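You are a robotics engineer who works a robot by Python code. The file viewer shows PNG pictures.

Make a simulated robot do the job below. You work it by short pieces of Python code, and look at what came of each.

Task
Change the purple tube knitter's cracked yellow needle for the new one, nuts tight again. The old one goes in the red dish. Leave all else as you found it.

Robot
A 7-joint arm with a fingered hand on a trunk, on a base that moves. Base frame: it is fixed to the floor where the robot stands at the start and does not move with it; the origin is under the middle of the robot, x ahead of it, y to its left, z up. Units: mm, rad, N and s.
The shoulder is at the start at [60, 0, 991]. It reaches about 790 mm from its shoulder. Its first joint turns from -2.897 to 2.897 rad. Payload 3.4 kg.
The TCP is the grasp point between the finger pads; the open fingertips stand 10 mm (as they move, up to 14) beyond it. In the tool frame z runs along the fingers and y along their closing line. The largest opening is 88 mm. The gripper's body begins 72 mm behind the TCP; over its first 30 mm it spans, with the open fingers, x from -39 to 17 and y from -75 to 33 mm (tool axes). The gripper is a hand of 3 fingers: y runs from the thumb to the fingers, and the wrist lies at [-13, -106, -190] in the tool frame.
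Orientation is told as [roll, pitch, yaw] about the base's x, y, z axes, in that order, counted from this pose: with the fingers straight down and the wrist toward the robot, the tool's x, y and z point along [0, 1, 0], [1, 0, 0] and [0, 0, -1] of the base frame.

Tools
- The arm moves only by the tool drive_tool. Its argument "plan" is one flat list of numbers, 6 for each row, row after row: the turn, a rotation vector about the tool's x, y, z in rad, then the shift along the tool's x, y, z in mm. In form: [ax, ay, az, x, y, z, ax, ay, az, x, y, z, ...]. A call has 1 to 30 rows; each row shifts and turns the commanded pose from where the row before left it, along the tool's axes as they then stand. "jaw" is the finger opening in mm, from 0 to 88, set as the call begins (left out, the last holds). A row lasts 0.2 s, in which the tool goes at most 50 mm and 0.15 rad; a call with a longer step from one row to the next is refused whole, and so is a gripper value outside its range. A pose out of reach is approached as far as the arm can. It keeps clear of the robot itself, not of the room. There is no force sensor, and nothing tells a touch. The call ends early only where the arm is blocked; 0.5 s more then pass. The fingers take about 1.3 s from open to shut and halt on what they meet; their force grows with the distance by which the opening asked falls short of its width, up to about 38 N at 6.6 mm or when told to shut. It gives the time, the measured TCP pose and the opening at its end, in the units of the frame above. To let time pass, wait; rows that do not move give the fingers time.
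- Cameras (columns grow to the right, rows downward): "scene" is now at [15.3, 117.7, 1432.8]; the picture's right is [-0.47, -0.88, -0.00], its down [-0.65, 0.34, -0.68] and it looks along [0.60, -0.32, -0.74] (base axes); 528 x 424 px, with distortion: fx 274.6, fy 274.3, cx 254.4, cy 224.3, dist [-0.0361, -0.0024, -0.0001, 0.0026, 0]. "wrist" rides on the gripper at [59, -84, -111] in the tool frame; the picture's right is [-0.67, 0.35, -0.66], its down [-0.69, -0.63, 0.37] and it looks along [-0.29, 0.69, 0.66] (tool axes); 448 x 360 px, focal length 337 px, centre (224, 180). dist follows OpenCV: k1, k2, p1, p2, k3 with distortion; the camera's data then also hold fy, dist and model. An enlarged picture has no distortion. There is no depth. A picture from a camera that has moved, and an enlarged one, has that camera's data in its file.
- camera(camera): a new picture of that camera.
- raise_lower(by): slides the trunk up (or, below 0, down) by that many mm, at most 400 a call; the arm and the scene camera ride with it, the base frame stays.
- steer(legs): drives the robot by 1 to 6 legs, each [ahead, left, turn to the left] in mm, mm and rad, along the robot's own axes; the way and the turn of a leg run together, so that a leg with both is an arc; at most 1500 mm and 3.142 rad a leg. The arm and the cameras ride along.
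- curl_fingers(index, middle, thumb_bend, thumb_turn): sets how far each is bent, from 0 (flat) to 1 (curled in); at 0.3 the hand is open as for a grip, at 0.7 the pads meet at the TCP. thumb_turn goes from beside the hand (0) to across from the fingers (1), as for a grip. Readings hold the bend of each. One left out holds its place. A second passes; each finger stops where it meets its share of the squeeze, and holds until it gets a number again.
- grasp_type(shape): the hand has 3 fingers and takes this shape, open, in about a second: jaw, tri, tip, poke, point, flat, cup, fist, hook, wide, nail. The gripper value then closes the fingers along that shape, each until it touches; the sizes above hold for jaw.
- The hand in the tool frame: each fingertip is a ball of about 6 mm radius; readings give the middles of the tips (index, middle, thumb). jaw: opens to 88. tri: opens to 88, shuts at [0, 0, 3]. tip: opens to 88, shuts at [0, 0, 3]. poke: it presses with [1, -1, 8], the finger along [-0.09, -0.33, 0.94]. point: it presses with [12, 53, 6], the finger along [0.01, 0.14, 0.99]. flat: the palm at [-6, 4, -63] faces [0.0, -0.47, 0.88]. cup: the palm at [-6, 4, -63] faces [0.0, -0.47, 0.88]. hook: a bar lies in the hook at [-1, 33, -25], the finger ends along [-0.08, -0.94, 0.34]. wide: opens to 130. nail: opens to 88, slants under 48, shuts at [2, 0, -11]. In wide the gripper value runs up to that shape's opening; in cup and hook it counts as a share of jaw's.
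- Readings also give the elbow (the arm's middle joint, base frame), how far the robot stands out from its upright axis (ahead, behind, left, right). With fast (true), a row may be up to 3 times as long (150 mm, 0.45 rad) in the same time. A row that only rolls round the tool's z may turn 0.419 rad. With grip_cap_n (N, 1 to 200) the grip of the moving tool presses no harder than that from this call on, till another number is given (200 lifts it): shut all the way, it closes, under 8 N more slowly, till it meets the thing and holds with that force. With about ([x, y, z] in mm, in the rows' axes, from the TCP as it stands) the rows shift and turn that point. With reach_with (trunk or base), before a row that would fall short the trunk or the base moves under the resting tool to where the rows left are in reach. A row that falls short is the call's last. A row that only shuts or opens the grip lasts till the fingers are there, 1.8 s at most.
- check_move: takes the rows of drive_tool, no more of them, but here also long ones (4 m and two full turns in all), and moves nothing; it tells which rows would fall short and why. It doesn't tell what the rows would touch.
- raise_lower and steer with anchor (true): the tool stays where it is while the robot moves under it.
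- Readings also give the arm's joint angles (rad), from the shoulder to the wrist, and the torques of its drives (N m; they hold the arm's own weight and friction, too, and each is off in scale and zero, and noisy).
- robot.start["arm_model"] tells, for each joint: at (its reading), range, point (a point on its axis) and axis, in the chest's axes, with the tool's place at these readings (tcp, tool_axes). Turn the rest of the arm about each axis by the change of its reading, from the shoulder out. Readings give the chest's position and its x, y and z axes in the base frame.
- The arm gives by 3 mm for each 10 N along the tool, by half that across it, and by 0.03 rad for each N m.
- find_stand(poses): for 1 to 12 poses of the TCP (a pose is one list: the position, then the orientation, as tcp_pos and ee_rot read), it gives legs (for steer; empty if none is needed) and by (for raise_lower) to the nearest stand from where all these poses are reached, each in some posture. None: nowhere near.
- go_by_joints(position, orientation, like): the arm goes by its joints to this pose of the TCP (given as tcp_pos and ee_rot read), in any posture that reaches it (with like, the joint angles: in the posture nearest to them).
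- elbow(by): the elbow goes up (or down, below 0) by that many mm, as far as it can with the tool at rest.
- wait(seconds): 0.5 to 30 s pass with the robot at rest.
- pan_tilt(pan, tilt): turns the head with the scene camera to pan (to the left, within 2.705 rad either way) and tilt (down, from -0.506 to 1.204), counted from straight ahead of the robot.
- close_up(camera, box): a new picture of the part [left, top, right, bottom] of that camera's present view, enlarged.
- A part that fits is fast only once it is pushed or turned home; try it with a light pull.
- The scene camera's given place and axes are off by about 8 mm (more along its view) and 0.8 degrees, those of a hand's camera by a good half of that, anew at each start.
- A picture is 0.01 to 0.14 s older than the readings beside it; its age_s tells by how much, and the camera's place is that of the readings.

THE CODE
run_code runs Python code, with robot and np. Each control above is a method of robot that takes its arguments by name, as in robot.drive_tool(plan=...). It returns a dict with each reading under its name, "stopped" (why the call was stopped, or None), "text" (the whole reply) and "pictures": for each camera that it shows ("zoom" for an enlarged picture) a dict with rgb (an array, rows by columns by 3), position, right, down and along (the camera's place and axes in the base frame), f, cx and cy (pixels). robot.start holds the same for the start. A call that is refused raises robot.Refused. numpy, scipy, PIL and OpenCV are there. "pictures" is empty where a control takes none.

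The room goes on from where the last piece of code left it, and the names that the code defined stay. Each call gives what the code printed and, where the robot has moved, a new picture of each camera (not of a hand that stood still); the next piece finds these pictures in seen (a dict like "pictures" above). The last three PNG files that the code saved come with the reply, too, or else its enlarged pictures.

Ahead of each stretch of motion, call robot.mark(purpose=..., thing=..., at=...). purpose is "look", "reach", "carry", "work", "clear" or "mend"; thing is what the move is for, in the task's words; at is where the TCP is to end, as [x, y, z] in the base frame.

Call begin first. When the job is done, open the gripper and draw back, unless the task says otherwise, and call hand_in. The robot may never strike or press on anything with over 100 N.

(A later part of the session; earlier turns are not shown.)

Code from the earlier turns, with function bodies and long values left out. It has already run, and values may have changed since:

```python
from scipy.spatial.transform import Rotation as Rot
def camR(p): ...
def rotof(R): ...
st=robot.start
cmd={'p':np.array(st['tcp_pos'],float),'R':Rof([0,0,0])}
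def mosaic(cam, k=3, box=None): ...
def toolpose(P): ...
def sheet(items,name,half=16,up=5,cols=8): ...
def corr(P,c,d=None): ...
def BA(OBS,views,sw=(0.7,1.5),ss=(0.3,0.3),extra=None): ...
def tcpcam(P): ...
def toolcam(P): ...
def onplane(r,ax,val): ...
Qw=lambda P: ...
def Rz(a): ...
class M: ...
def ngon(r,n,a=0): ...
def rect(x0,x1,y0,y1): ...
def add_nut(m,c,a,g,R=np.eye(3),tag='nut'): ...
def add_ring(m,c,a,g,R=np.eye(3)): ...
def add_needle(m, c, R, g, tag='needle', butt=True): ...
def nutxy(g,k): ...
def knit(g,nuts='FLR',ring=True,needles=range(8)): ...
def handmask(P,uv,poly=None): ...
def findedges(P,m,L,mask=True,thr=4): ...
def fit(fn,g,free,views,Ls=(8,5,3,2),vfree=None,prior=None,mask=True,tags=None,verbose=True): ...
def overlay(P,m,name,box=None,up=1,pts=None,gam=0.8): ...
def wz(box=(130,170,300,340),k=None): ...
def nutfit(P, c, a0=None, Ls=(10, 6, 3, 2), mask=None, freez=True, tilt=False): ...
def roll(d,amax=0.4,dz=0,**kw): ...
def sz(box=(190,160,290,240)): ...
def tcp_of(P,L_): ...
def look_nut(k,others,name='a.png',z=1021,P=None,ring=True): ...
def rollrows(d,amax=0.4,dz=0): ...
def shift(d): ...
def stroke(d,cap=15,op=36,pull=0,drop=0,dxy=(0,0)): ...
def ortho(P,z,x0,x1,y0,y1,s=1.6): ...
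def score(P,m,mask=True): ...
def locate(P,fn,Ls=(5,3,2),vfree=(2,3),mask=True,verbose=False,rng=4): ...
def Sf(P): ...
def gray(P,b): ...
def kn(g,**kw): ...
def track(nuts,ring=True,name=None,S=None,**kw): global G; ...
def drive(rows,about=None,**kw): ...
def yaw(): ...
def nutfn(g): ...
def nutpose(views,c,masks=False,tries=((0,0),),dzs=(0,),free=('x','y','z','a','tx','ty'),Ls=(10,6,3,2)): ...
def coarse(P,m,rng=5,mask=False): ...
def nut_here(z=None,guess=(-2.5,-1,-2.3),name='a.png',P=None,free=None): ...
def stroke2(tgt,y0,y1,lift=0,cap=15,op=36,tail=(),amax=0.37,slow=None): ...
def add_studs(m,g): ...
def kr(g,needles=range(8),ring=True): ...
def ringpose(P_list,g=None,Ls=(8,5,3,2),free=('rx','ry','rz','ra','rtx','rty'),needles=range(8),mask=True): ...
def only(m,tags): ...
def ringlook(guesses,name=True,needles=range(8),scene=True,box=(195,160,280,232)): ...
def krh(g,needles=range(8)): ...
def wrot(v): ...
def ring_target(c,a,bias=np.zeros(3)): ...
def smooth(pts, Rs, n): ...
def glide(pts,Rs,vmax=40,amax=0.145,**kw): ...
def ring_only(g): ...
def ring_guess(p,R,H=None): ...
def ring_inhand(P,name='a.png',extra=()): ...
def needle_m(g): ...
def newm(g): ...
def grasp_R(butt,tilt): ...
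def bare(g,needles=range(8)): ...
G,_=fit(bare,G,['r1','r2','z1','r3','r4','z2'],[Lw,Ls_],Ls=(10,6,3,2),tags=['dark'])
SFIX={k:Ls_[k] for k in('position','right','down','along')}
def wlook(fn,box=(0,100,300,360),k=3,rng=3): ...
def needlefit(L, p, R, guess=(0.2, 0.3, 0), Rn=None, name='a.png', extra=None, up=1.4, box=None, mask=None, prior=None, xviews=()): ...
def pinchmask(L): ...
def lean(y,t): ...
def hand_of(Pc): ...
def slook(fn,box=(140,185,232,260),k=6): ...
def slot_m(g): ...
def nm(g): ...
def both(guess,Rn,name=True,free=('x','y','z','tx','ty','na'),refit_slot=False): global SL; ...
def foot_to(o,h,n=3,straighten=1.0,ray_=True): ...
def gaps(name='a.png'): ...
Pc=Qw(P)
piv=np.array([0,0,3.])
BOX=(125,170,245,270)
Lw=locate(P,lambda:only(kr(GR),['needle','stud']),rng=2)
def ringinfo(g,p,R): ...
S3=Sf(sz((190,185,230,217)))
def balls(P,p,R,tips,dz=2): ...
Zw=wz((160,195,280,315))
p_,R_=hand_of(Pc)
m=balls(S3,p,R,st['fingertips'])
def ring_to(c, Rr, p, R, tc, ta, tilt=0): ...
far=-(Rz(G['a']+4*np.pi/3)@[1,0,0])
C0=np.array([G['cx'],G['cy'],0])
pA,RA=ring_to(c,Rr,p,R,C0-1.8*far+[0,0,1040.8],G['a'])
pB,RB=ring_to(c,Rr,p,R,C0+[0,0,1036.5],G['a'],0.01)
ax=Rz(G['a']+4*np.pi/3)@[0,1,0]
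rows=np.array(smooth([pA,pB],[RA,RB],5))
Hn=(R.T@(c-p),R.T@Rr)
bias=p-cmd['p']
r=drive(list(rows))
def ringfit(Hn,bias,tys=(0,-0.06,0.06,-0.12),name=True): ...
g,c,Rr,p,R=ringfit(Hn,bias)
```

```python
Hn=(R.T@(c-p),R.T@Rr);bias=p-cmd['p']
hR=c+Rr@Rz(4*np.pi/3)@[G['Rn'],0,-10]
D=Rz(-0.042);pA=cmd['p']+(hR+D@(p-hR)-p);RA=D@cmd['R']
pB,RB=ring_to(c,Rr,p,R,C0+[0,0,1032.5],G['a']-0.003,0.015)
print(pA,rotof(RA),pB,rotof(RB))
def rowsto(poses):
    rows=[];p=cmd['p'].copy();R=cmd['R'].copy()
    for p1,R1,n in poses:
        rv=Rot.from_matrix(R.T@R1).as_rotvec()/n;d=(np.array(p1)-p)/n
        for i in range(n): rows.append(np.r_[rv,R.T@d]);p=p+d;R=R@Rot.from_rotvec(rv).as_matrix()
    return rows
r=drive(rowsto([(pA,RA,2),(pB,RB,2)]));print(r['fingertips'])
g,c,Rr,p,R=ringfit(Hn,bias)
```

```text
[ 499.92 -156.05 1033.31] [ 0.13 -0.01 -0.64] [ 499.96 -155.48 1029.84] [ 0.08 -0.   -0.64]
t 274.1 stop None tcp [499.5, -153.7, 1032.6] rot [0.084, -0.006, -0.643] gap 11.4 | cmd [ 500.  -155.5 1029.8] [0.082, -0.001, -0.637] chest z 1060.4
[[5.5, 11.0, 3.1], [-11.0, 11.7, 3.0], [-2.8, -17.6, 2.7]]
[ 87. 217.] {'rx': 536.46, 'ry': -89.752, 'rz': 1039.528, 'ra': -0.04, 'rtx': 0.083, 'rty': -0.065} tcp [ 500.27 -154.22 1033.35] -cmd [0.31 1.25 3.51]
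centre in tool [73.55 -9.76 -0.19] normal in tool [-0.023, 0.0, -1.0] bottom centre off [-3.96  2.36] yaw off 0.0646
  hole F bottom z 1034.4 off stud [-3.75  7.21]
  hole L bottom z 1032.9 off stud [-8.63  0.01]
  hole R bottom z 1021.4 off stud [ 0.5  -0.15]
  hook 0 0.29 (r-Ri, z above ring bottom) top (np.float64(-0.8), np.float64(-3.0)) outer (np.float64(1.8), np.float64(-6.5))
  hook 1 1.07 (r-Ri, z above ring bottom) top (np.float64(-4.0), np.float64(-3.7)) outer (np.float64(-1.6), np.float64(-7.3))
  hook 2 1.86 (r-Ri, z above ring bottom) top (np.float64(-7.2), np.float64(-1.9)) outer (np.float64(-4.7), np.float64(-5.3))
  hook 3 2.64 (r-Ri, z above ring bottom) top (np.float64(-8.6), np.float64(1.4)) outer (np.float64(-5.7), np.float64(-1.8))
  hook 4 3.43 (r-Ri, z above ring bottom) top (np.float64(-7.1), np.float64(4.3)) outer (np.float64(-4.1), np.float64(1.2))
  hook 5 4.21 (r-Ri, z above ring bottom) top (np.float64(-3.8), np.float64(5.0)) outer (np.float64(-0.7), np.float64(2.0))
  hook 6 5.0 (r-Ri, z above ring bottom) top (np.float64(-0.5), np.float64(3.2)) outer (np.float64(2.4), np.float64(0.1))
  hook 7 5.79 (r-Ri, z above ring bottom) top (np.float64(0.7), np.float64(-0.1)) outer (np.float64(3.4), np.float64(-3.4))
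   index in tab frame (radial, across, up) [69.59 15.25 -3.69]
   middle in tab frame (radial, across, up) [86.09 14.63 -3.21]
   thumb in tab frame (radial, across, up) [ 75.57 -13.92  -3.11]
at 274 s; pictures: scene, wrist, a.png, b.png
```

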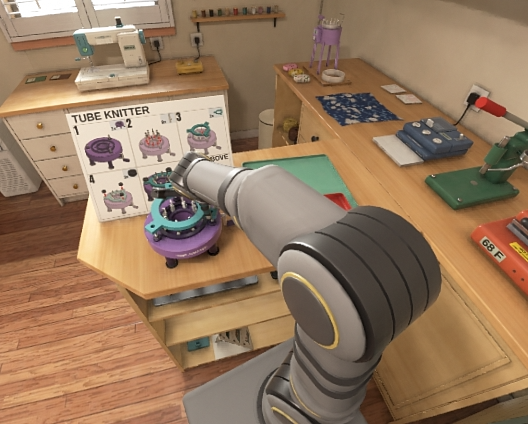

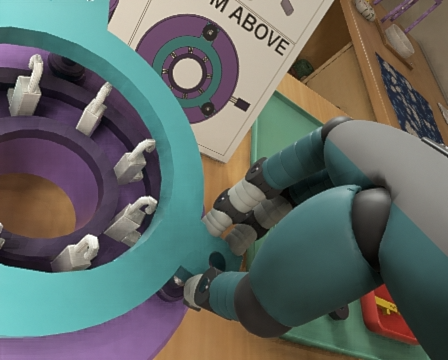

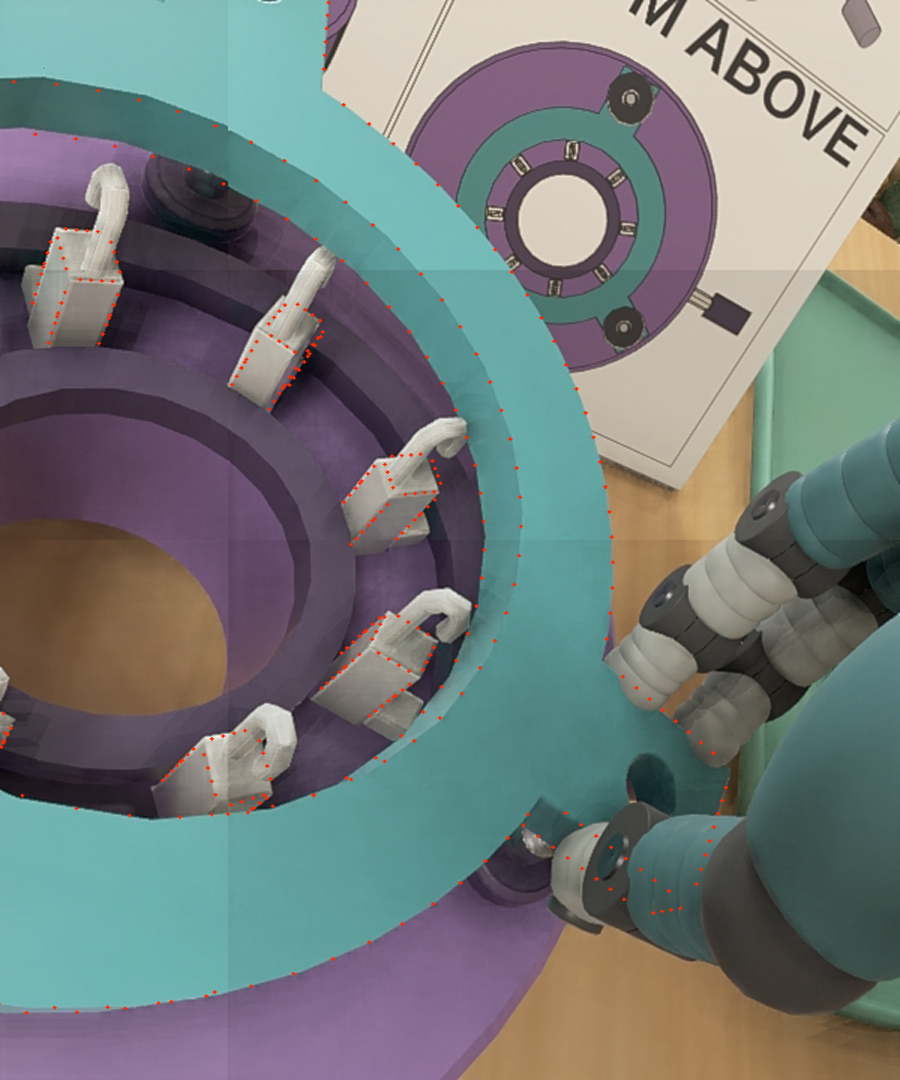

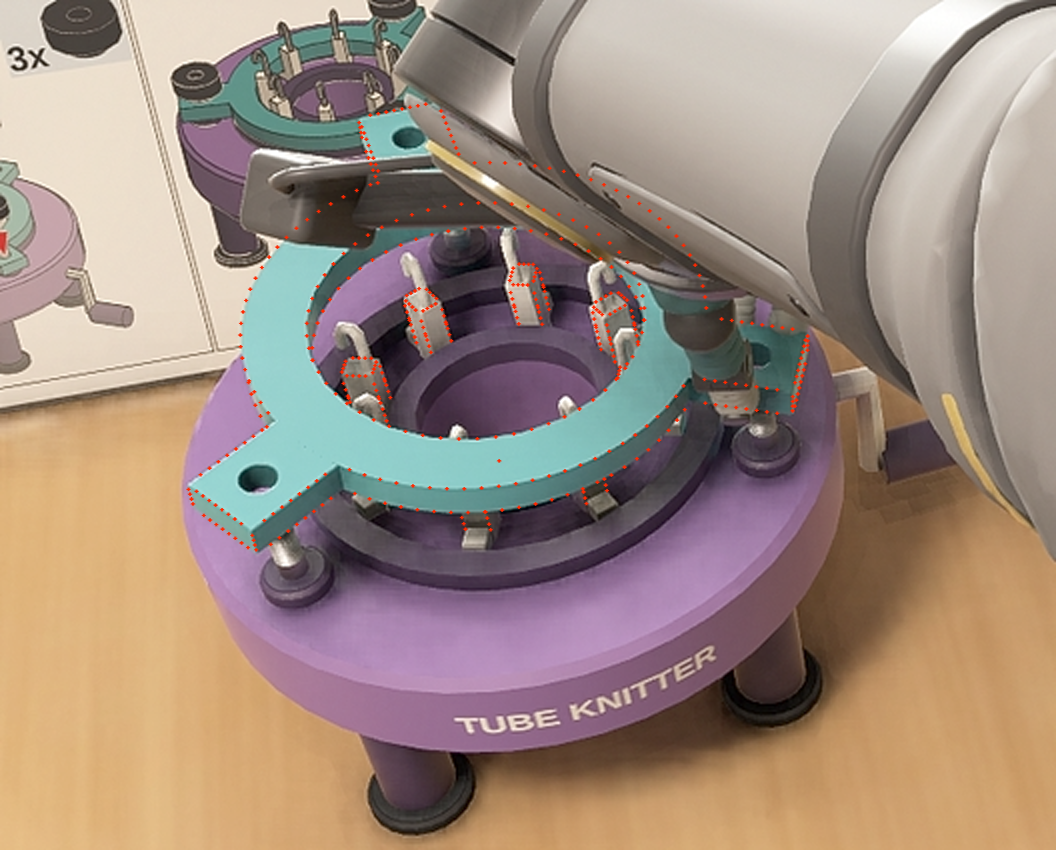

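```python
robot.mark(purpose='mend',thing='ring',at=[500,-154,1035])
Hn=(R.T@(c-p),R.T@Rr);bias=p-cmd['p']
hR=c+Rr@Rz(4*np.pi/3)@[G['Rn'],0,-10]
D=Rz(-0.065);pA=cmd['p']+(hR+D@(p-hR)-p)+[-0.4,0.1,2.0];RA=D@cmd['R']
r=drive(rowsto([(pA,RA,2)]));print(r['fingertips'])
g,c,Rr,p,R=ringfit(Hn,bias)
```

```text
t 275.2 stop None tcp [500.0, -154.9, 1034.8] rot [0.083, -0.007, -0.7] gap 11.5 | cmd [ 499.6 -155.7 1031.8] [0.082, -0.001, -0.702] chest z 1060.4
[[4.3, 11.3, 3.5], [-7.7, 11.9, 3.3], [-3.9, -18.2, 1.6]]
[ 82. 206.] {'rx': 538.216, 'ry': -90.878, 'rz': 1039.476, 'ra': -0.068, 'rtx': 0.063, 'rty': -0.054} tcp [ 500.05 -155.22 1034.02] -cmd [0.46 0.47 2.17]
centre in tool [ 74.06 -11.79   1.07] normal in tool [0.008, 0.014, -1.0] bottom centre off [-2.32  1.03] yaw off 0.0367
  hole F bottom z 1033.4 off stud [-2.18  3.78]
  hole L bottom z 1032.1 off stud [-5.   -0.27]
  hole R bottom z 1023.1 off stud [ 0.21 -0.41]
  hook 0 0.29 (r-Ri, z above ring bottom) top (np.float64(-2.0), np.float64(-2.2)) outer (np.float64(0.6), np.float64(-5.7))
  hook 1 1.07 (r-Ri, z above ring bottom) top (np.float64(-3.7), np.float64(-2.7)) outer (np.float64(-1.2), np.float64(-6.2))
  hook 2 1.86 (r-Ri, z above ring bottom) top (np.float64(-5.5), np.float64(-1.2)) outer (np.float64(-2.9), np.float64(-4.6))
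  hook 3 2.64 (r-Ri, z above ring bottom) top (np.float64(-6.5), np.float64(1.5)) outer (np.float64(-3.6), np.float64(-1.8))
  hook 4 3.43 (r-Ri, z above ring bottom) top (np.float64(-6.0), np.float64(3.6)) outer (np.float64(-3.0), np.float64(0.6))
  hook 5 4.21 (r-Ri, z above ring bottom) top (np.float64(-4.2), np.float64(4.1)) outer (np.float64(-1.2), np.float64(1.1))
  hook 6 5.0 (r-Ri, z above ring bottom) top (np.float64(-2.3), np.float64(2.6)) outer (np.float64(0.6), np.float64(-0.5))
  hook 7 5.79 (r-Ri, z above ring bottom) top (np.float64(-1.4), np.float64(0.0)) outer (np.float64(1.4), np.float64(-3.3))
   index in tab frame (radial, across, up) [71.72 15.95 -4.65]
   middle in tab frame (radial, across, up) [83.72 15.33 -4.53]
   thumb in tab frame (radial, across, up) [ 76.89 -14.25  -3.22]
at 275 s; pictures: scene, wrist, a.png, b.png
```

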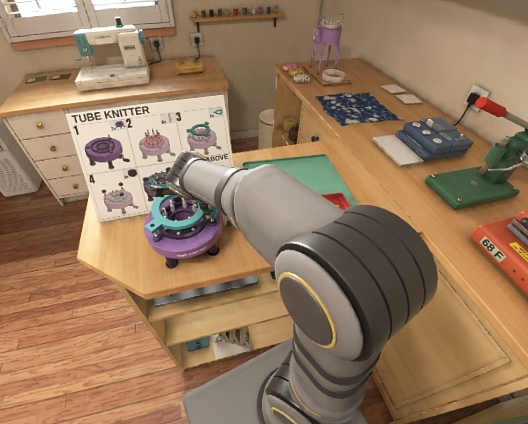

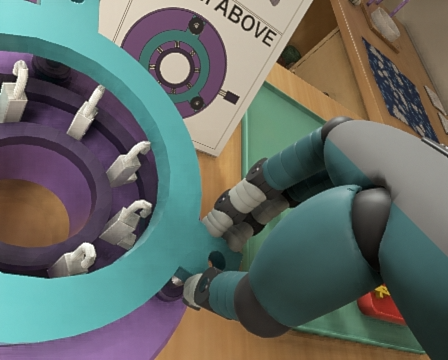

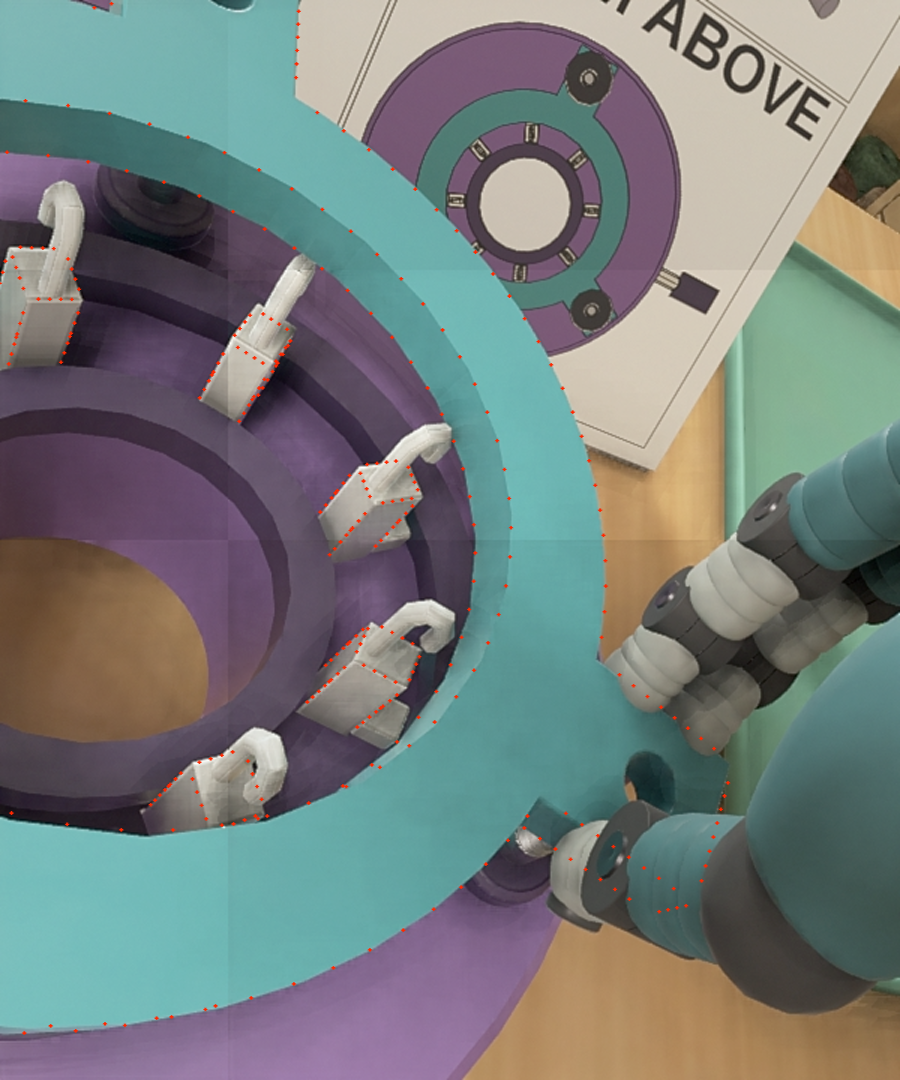

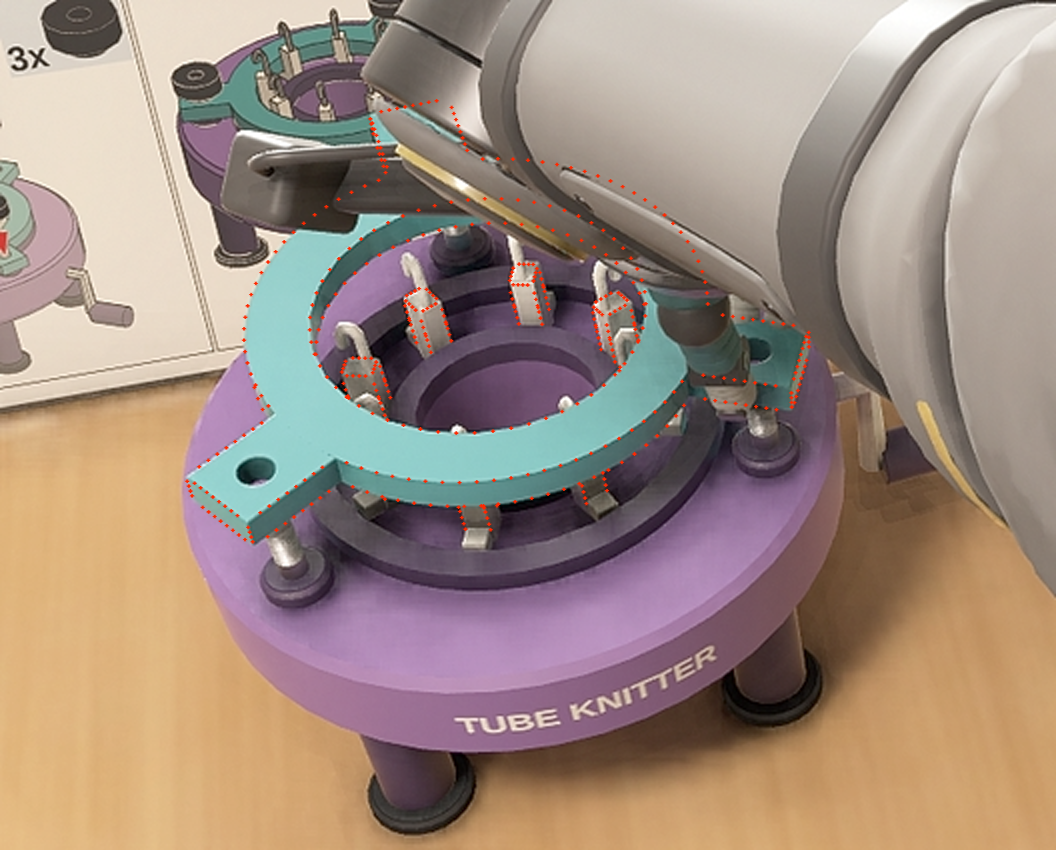

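```python
Hn=(R.T@(c-p),R.T@Rr);bias=p-cmd['p']
hR=c+Rr@Rz(4*np.pi/3)@[G['Rn'],0,-10]
D=Rz(-0.07);pA=cmd['p']+(hR+D@(p-hR)-p)+[0,0.3,0.0];RA=D@cmd['R']
r=drive(rowsto([(pA,RA,2)]));print(r['fingertips'])
g,c,Rr,p,R=ringfit(Hn,bias)
```

```text
t 276.1 stop None tcp [500.0, -154.4, 1034.6] rot [0.081, -0.009, -0.77] gap 11.7 | cmd [ 499.6 -155.7 1031.8] [0.082, -0.001, -0.772] chest z 1060.4
[[4.3, 11.3, 3.5], [-7.0, 12.0, 2.7], [-1.4, -17.8, 1.6]]
[ 76. 141.] {'rx': 543.834, 'ry': -92.781, 'rz': 1029.767, 'ra': -0.148, 'rtx': -0.041, 'rty': 0.027} tcp [ 499.82 -154.82 1033.95] -cmd [0.25 0.91 2.1 ]
centre in tool [ 74.57 -10.86  11.16] normal in tool [0.144, 0.016, -0.989] bottom centre off [ 2.49 -1.9 ] yaw off -0.043
  hole F bottom z 1018.2 off stud [ 2.05 -5.28]
  hole L bottom z 1017.6 off stud [ 5.57 -0.65]
  hole R bottom z 1023.6 off stud [-0.14  0.21]
  hook 0 0.29 (r-Ri, z above ring bottom) top (np.float64(-6.1), np.float64(12.1)) outer (np.float64(-3.2), np.float64(8.9))
  hook 1 1.07 (r-Ri, z above ring bottom) top (np.float64(-3.9), np.float64(12.6)) outer (np.float64(-0.9), np.float64(9.4))
  hook 2 1.86 (r-Ri, z above ring bottom) top (np.float64(-1.7), np.float64(11.8)) outer (np.float64(1.2), np.float64(8.6))
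  hook 3 2.64 (r-Ri, z above ring bottom) top (np.float64(-0.8), np.float64(10.4)) outer (np.float64(2.0), np.float64(7.0))
  hook 4 3.43 (r-Ri, z above ring bottom) top (np.float64(-1.7), np.float64(9.0)) outer (np.float64(1.0), np.float64(5.6))
  hook 5 4.21 (r-Ri, z above ring bottom) top (np.float64(-3.8), np.float64(8.5)) outer (np.float64(-1.2), np.float64(5.1))
  hook 6 5.0 (r-Ri, z above ring bottom) top (np.float64(-6.1), np.float64(9.2)) outer (np.float64(-3.4), np.float64(5.8))
  hook 7 5.79 (r-Ri, z above ring bottom) top (np.float64(-7.1), np.float64(10.7)) outer (np.float64(-4.3), np.float64(7.4))
   index in tab frame (radial, across, up) [72.05 15.92 -4.16]
   middle in tab frame (radial, across, up) [83.36 15.63 -4.98]
   thumb in tab frame (radial, across, up) [ 75.36 -13.6   -3.55]
at 276 s; pictures: scene, wrist, a.png, b.png
```

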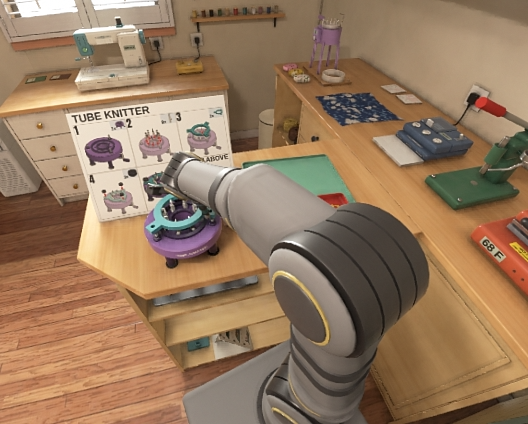

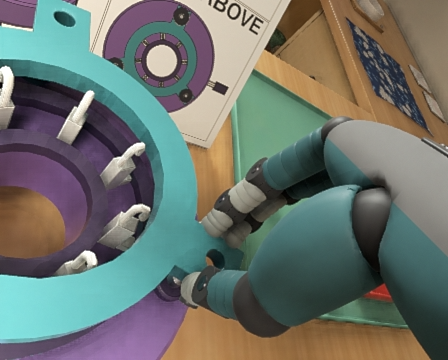

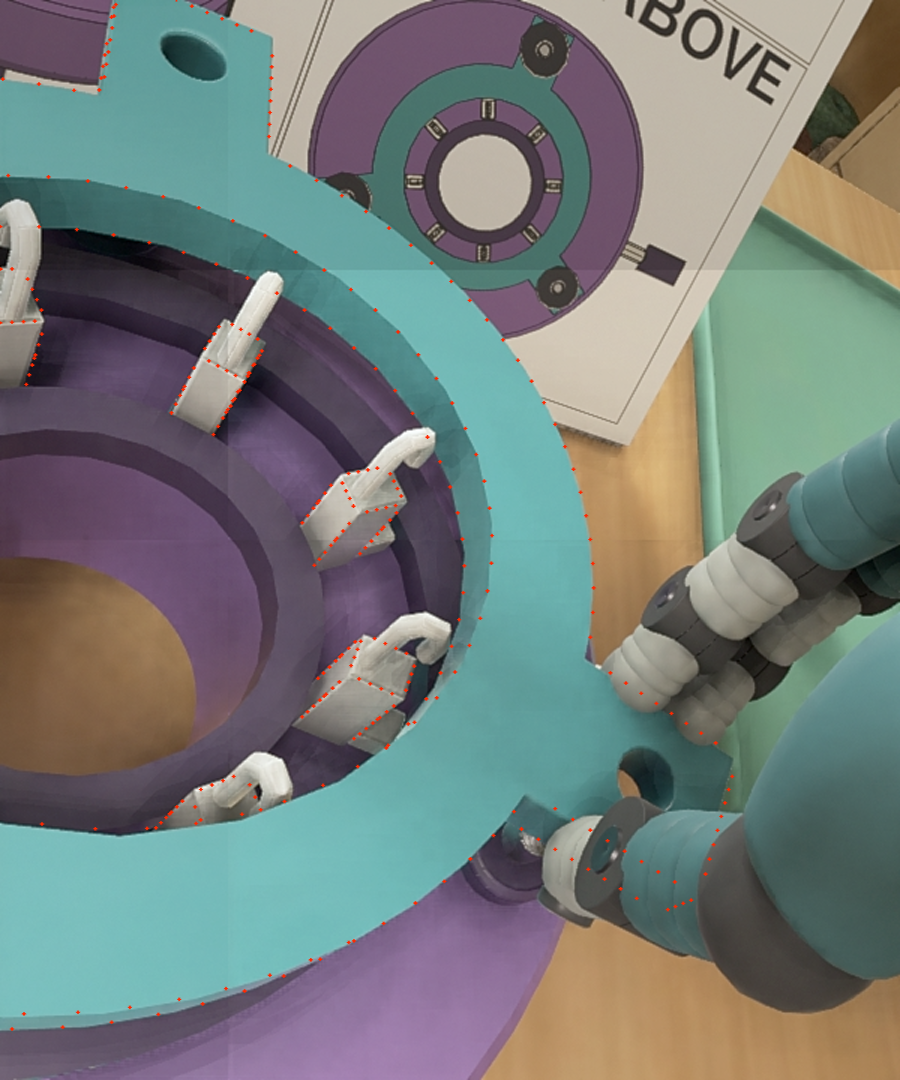

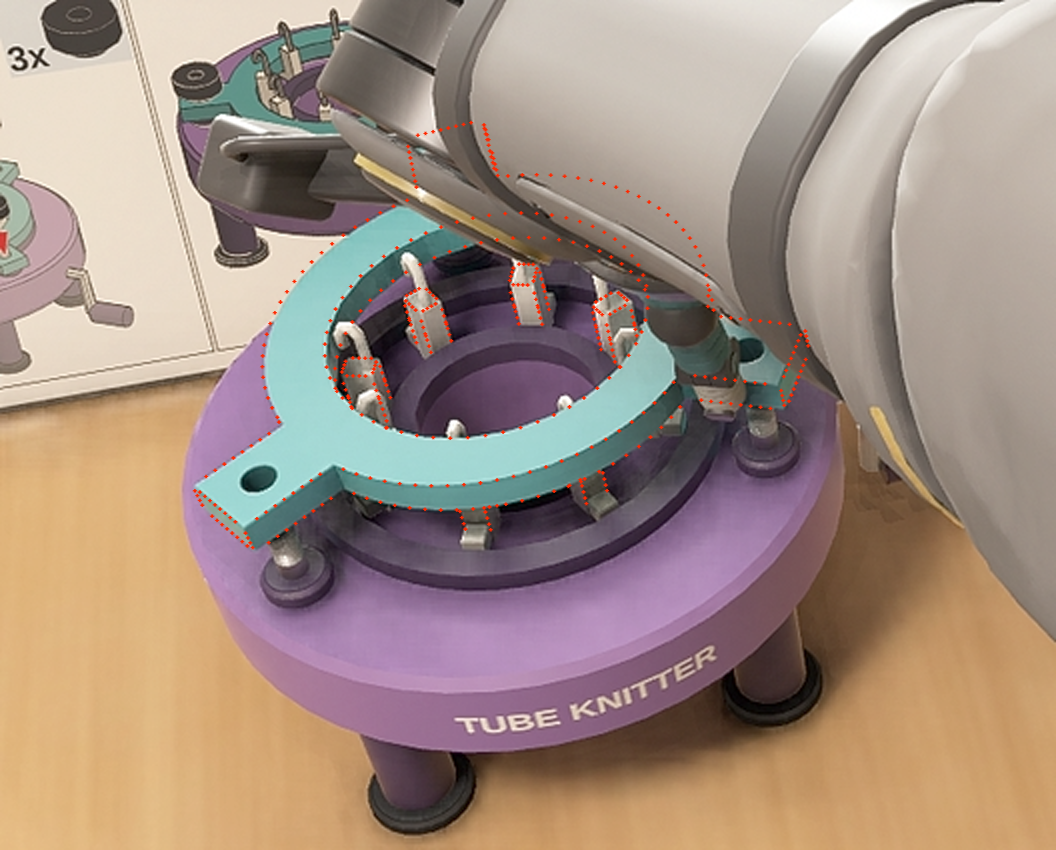

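```python
robot.mark(purpose='carry',thing='ring',at=[500,-154.5,1005])
Hn=(R.T@(c-p),R.T@Rr);bias=p-cmd['p']
hR=c+Rr@Rz(4*np.pi/3)@[G['Rn'],0,-10]
D=Rz(0.038);pA=cmd['p']+(hR+D@(p-hR)-p)+[0,-0.1,-3.0];RA=D@cmd['R']
r=drive(rowsto([(pA,RA,1),(pA+[0,0,-7],RA,2)]));print(r['fingertips'])
g,c,Rr,p,R=ringfit(Hn,bias)
```

```text
t 277.3 stop None tcp [499.0, -154.5, 1025.6] rot [0.082, -0.009, -0.742] gap 11.6 | cmd [ 499.6 -155.6 1021.8] [0.082, -0.001, -0.734] chest z 1060.4
[[4.9, 9.6, 3.6], [-4.3, 12.1, 2.6], [-1.2, -19.3, 1.9]]
[ 98. 178.] {'rx': 543.779, 'ry': -92.31, 'rz': 1026.136, 'ra': -0.15, 'rtx': 0.022, 'rty': -0.016} tcp [ 499.35 -154.93 1025.26] -cmd [-0.23  0.71  3.41]
centre in tool [76.05 -9.03  5.49] normal in tool [0.058, 0.017, -0.998] bottom centre off [ 2.87 -0.8 ] yaw off -0.0448
  hole F bottom z 1017.1 off stud [ 2.41 -4.3 ]
  hole L bottom z 1017.3 off stud [6.1  0.54]
  hole R bottom z 1014.0 off stud [0.09 1.35]
  hook 0 0.29 (r-Ri, z above ring bottom) top (np.float64(-6.1), np.float64(13.3)) outer (np.float64(-3.4), np.float64(9.9))
  hook 1 1.07 (r-Ri, z above ring bottom) top (np.float64(-4.1), np.float64(13.0)) outer (np.float64(-1.4), np.float64(9.7))
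  hook 2 1.86 (r-Ri, z above ring bottom) top (np.float64(-2.1), np.float64(13.5)) outer (np.float64(0.7), np.float64(10.1))
  hook 3 2.64 (r-Ri, z above ring bottom) top (np.float64(-1.1), np.float64(14.3)) outer (np.float64(1.7), np.float64(11.1))
  hook 4 3.43 (r-Ri, z above ring bottom) top (np.float64(-1.7), np.float64(15.1)) outer (np.float64(1.2), np.float64(11.9))
  hook 5 4.21 (r-Ri, z above ring bottom) top (np.float64(-3.6), np.float64(15.3)) outer (np.float64(-0.7), np.float64(12.1))
  hook 6 5.0 (r-Ri, z above ring bottom) top (np.float64(-5.7), np.float64(14.9)) outer (np.float64(-2.8), np.float64(11.6))
  hook 7 5.79 (r-Ri, z above ring bottom) top (np.float64(-6.8), np.float64(14.0)) outer (np.float64(-4.0), np.float64(10.7))
   index in tab frame (radial, across, up) [72.04 14.31 -3.91]
   middle in tab frame (radial, across, up) [81.42 16.23 -3.4 ]
   thumb in tab frame (radial, across, up) [ 76.44 -14.93  -3.05]
at 277 s; pictures: scene, wrist, a.png, b.png
```

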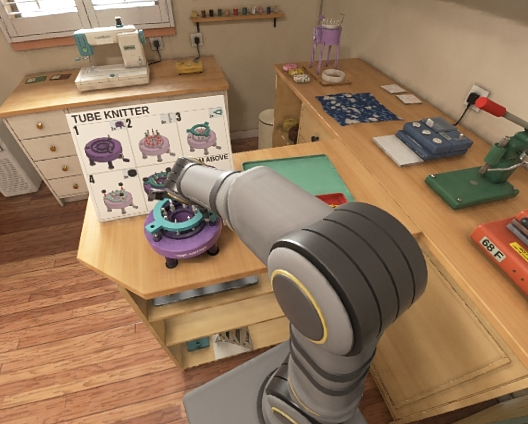

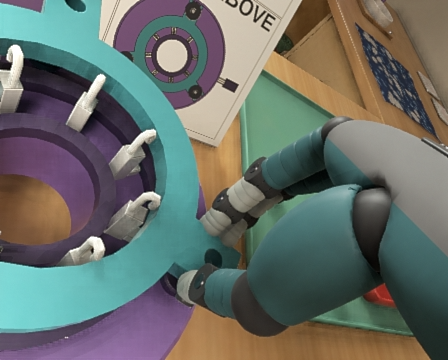

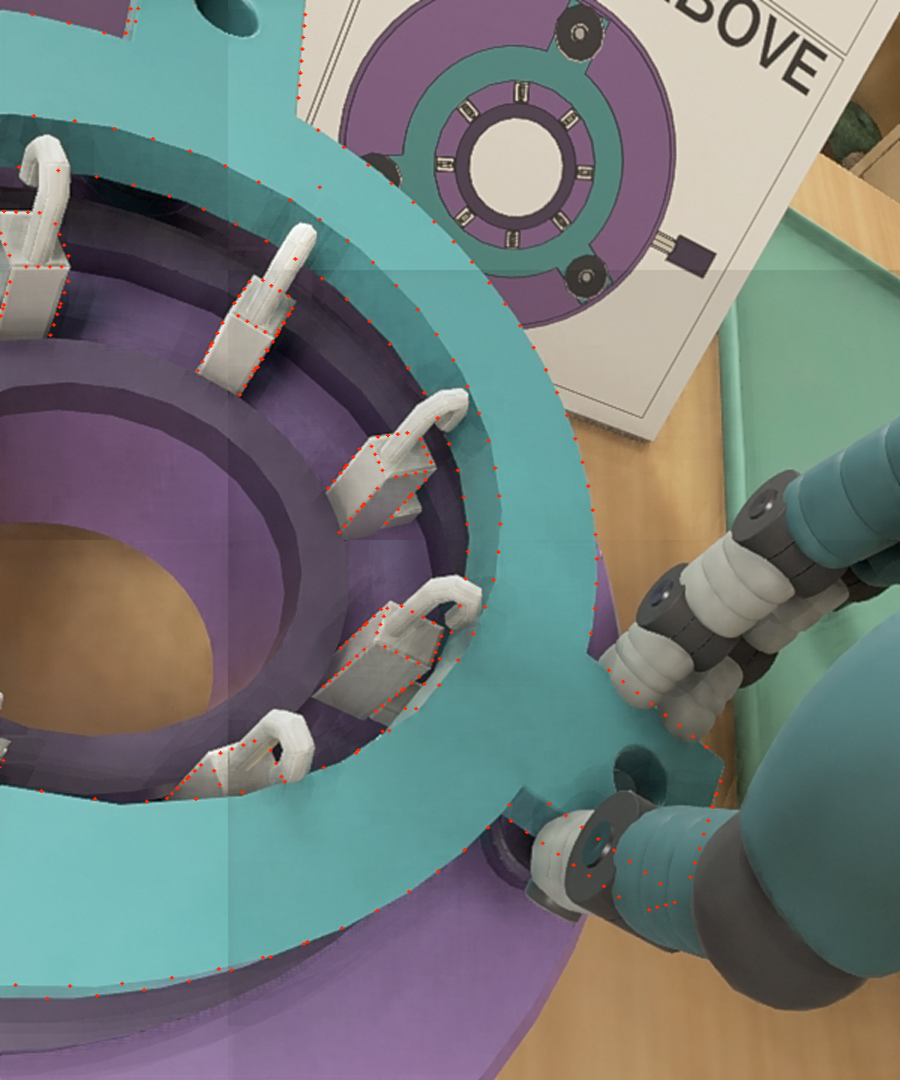

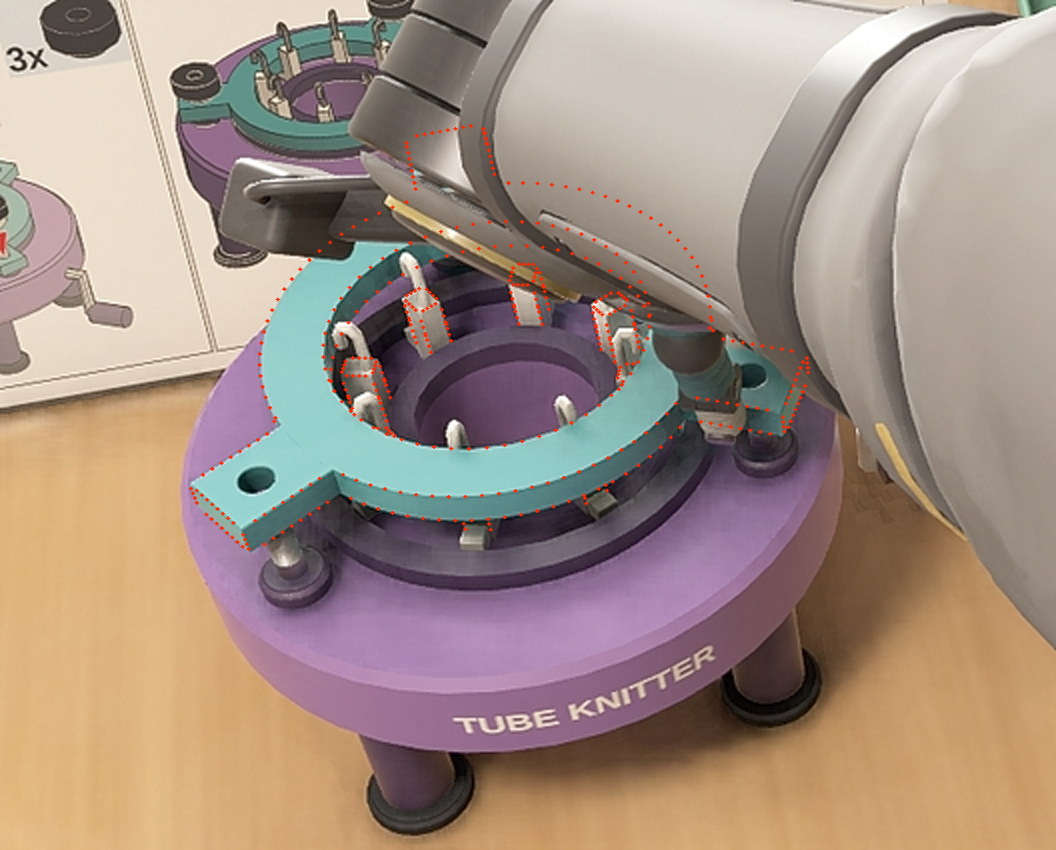

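```python
Hn=(R.T@(c-p),R.T@Rr);bias=p-cmd['p']
hR=c+Rr@Rz(4*np.pi/3)@[G['Rn'],0,-10]
D=Rz(0.09);pA=cmd['p']+(hR+D@(p-hR)-p)+[-0.1,-1.1,0];RA=D@cmd['R']
r=drive(rowsto([(pA,RA,4)]));print(r['fingertips'])
g,c,Rr,p,R=ringfit(Hn,bias)
```

```text
t 278.5 stop None tcp [499.1, -154.5, 1025.4] rot [0.083, -0.01, -0.652] gap 11.9 | cmd [ 499.6 -156.3 1021.8] [0.082, -0.001, -0.644] chest z 1060.4
[[3.7, 10.4, 2.9], [-6.5, 11.2, 2.1], [0.8, -18.4, 1.7]]
[ 81. 191.] {'rx': 543.996, 'ry': -92.484, 'rz': 1025.846, 'ra': -0.151, 'rtx': 0.024, 'rty': -0.016} tcp [ 500.24 -155.84 1023.44] -cmd [0.64 0.51 1.6 ]
centre in tool [76.84 -2.65  4.69] normal in tool [0.064, 0.025, -0.998] bottom centre off [ 3.09 -0.96] yaw off -0.0462
  hole F bottom z 1016.8 off stud [ 2.61 -4.57]
  hole L bottom z 1017.1 off stud [6.42 0.42]
  hole R bottom z 1013.6 off stud [0.22 1.26]
  hook 0 0.29 (r-Ri, z above ring bottom) top (np.float64(-6.2), np.float64(13.5)) outer (np.float64(-3.5), np.float64(10.2))
  hook 1 1.07 (r-Ri, z above ring bottom) top (np.float64(-4.0), np.float64(13.3)) outer (np.float64(-1.3), np.float64(9.9))
  hook 2 1.86 (r-Ri, z above ring bottom) top (np.float64(-1.8), np.float64(13.7)) outer (np.float64(0.9), np.float64(10.4))
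  hook 3 2.64 (r-Ri, z above ring bottom) top (np.float64(-0.8), np.float64(14.6)) outer (np.float64(2.0), np.float64(11.3))
  hook 4 3.43 (r-Ri, z above ring bottom) top (np.float64(-1.5), np.float64(15.4)) outer (np.float64(1.3), np.float64(12.2))
  hook 5 4.21 (r-Ri, z above ring bottom) top (np.float64(-3.6), np.float64(15.7)) outer (np.float64(-0.7), np.float64(12.5))
  hook 6 5.0 (r-Ri, z above ring bottom) top (np.float64(-5.9), np.float64(15.2)) outer (np.float64(-3.1), np.float64(12.0))
  hook 7 5.79 (r-Ri, z above ring bottom) top (np.float64(-7.1), np.float64(14.3)) outer (np.float64(-4.3), np.float64(11.0))
   index in tab frame (radial, across, up) [72.46 15.78 -4.58]
   middle in tab frame (radial, across, up) [82.65 16.94 -4.42]
   thumb in tab frame (radial, across, up) [ 76.46 -12.91  -4.28]
at 279 s; pictures: scene, wrist, a.png, b.png
```

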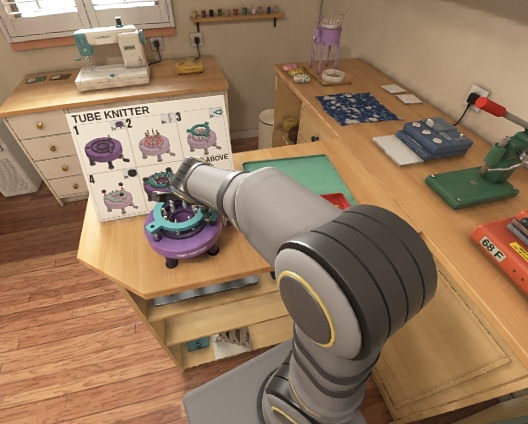

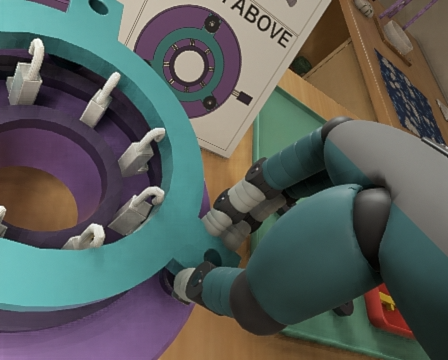

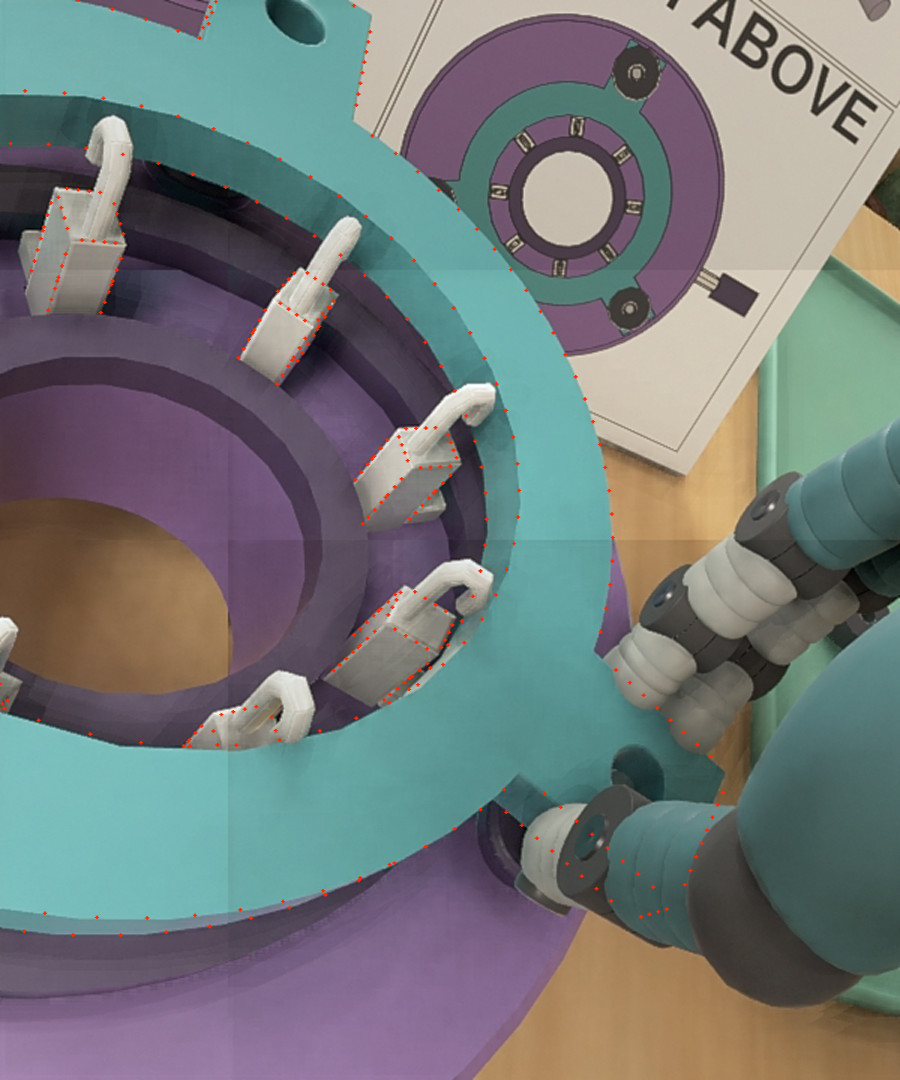

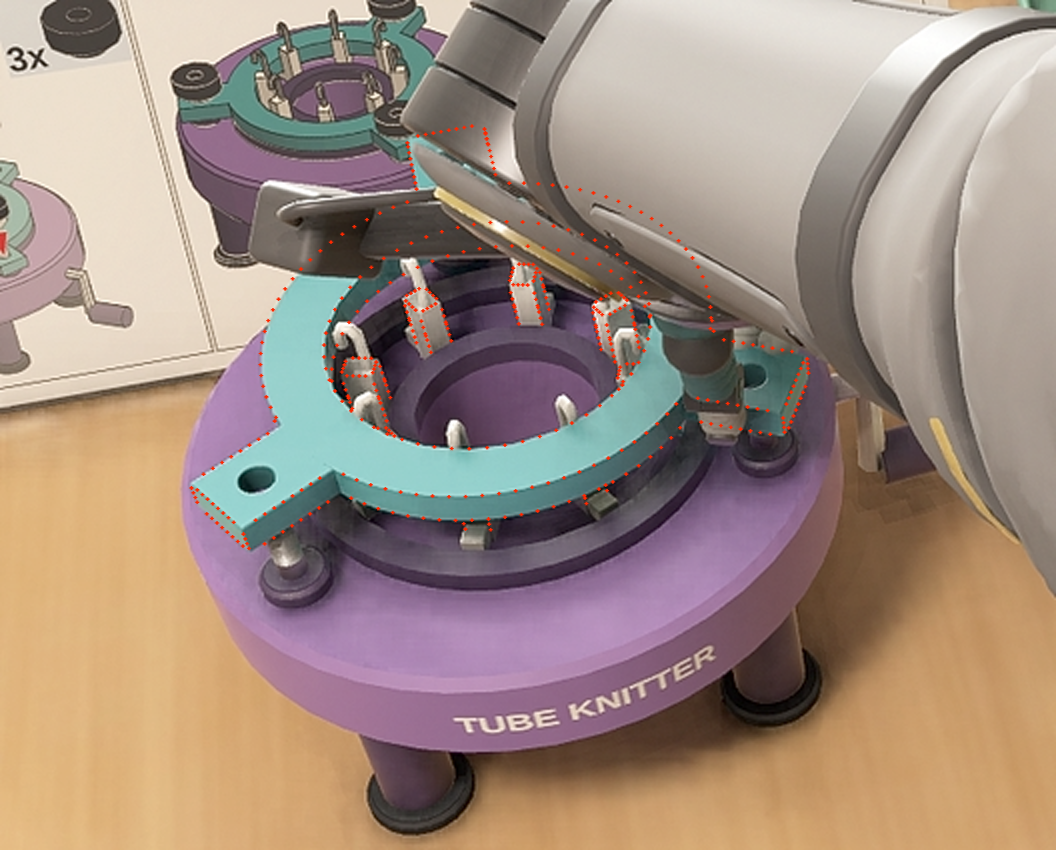

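```python
Hn=(R.T@(c-p),R.T@Rr);bias=p-cmd['p']
hR=c+Rr@Rz(4*np.pi/3)@[G['Rn'],0,-3]
ax=Rz(g['ra']+4*np.pi/3)@[0,1,0]
D=Rz(0.10)@Rot.from_rotvec(ax*0.05).as_matrix();pA=cmd['p']+(hR+D@(p-hR)-p)+[-0.1,-0.4,0];RA=D@cmd['R']
r=drive(rowsto([(pA,RA,4)]));print(r['fingertips'])
g,c,Rr,p,R=ringfit(Hn,bias)
```

```text
t 279.9 stop None tcp [500.1, -154.0, 1024.3] rot [0.132, -0.005, -0.545] gap 11.4 | cmd [ 499.6 -156.3 1021.9] [0.132, -0.002, -0.545] chest z 1060.4
[[3.7, 10.4, 2.9], [-10.0, 10.0, 2.2], [3.7, -19.4, 1.5]]
[113. 214.] {'rx': 544.3, 'ry': -92.746, 'rz': 1025.588, 'ra': -0.151, 'rtx': 0.02, 'rty': -0.014} tcp [ 500.84 -155.91 1024.23] -cmd [1.21 0.43 2.32]
centre in tool [75.99  5.02  9.  ] normal in tool [0.11, 0.009, -0.994] bottom centre off [ 3.37 -1.26] yaw off -0.0465
  hole F bottom z 1016.5 off stud [ 2.9  -4.89]
  hole L bottom z 1016.7 off stud [6.73 0.13]
  hole R bottom z 1013.7 off stud [0.48 0.97]
  hook 0 0.29 (r-Ri, z above ring bottom) top (np.float64(-6.5), np.float64(13.9)) outer (np.float64(-3.7), np.float64(10.6))
  hook 1 1.07 (r-Ri, z above ring bottom) top (np.float64(-3.9), np.float64(13.7)) outer (np.float64(-1.2), np.float64(10.3))
  hook 2 1.86 (r-Ri, z above ring bottom) top (np.float64(-1.5), np.float64(14.1)) outer (np.float64(1.3), np.float64(10.7))
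  hook 3 2.64 (r-Ri, z above ring bottom) top (np.float64(-0.4), np.float64(14.9)) outer (np.float64(2.4), np.float64(11.6))
  hook 4 3.43 (r-Ri, z above ring bottom) top (np.float64(-1.3), np.float64(15.5)) outer (np.float64(1.6), np.float64(12.3))
  hook 5 4.21 (r-Ri, z above ring bottom) top (np.float64(-3.7), np.float64(15.8)) outer (np.float64(-0.8), np.float64(12.5))
  hook 6 5.0 (r-Ri, z above ring bottom) top (np.float64(-6.2), np.float64(15.4)) outer (np.float64(-3.4), np.float64(12.1))
  hook 7 5.79 (r-Ri, z above ring bottom) top (np.float64(-7.4), np.float64(14.6)) outer (np.float64(-4.7), np.float64(11.3))
   index in tab frame (radial, across, up) [70.87 15.31 -3.83]
   middle in tab frame (radial, across, up) [84.48 16.81 -4.65]
   thumb in tab frame (radial, across, up) [ 75.12 -14.2   -2.72]
at 280 s; pictures: scene, wrist, a.png, b.png
```

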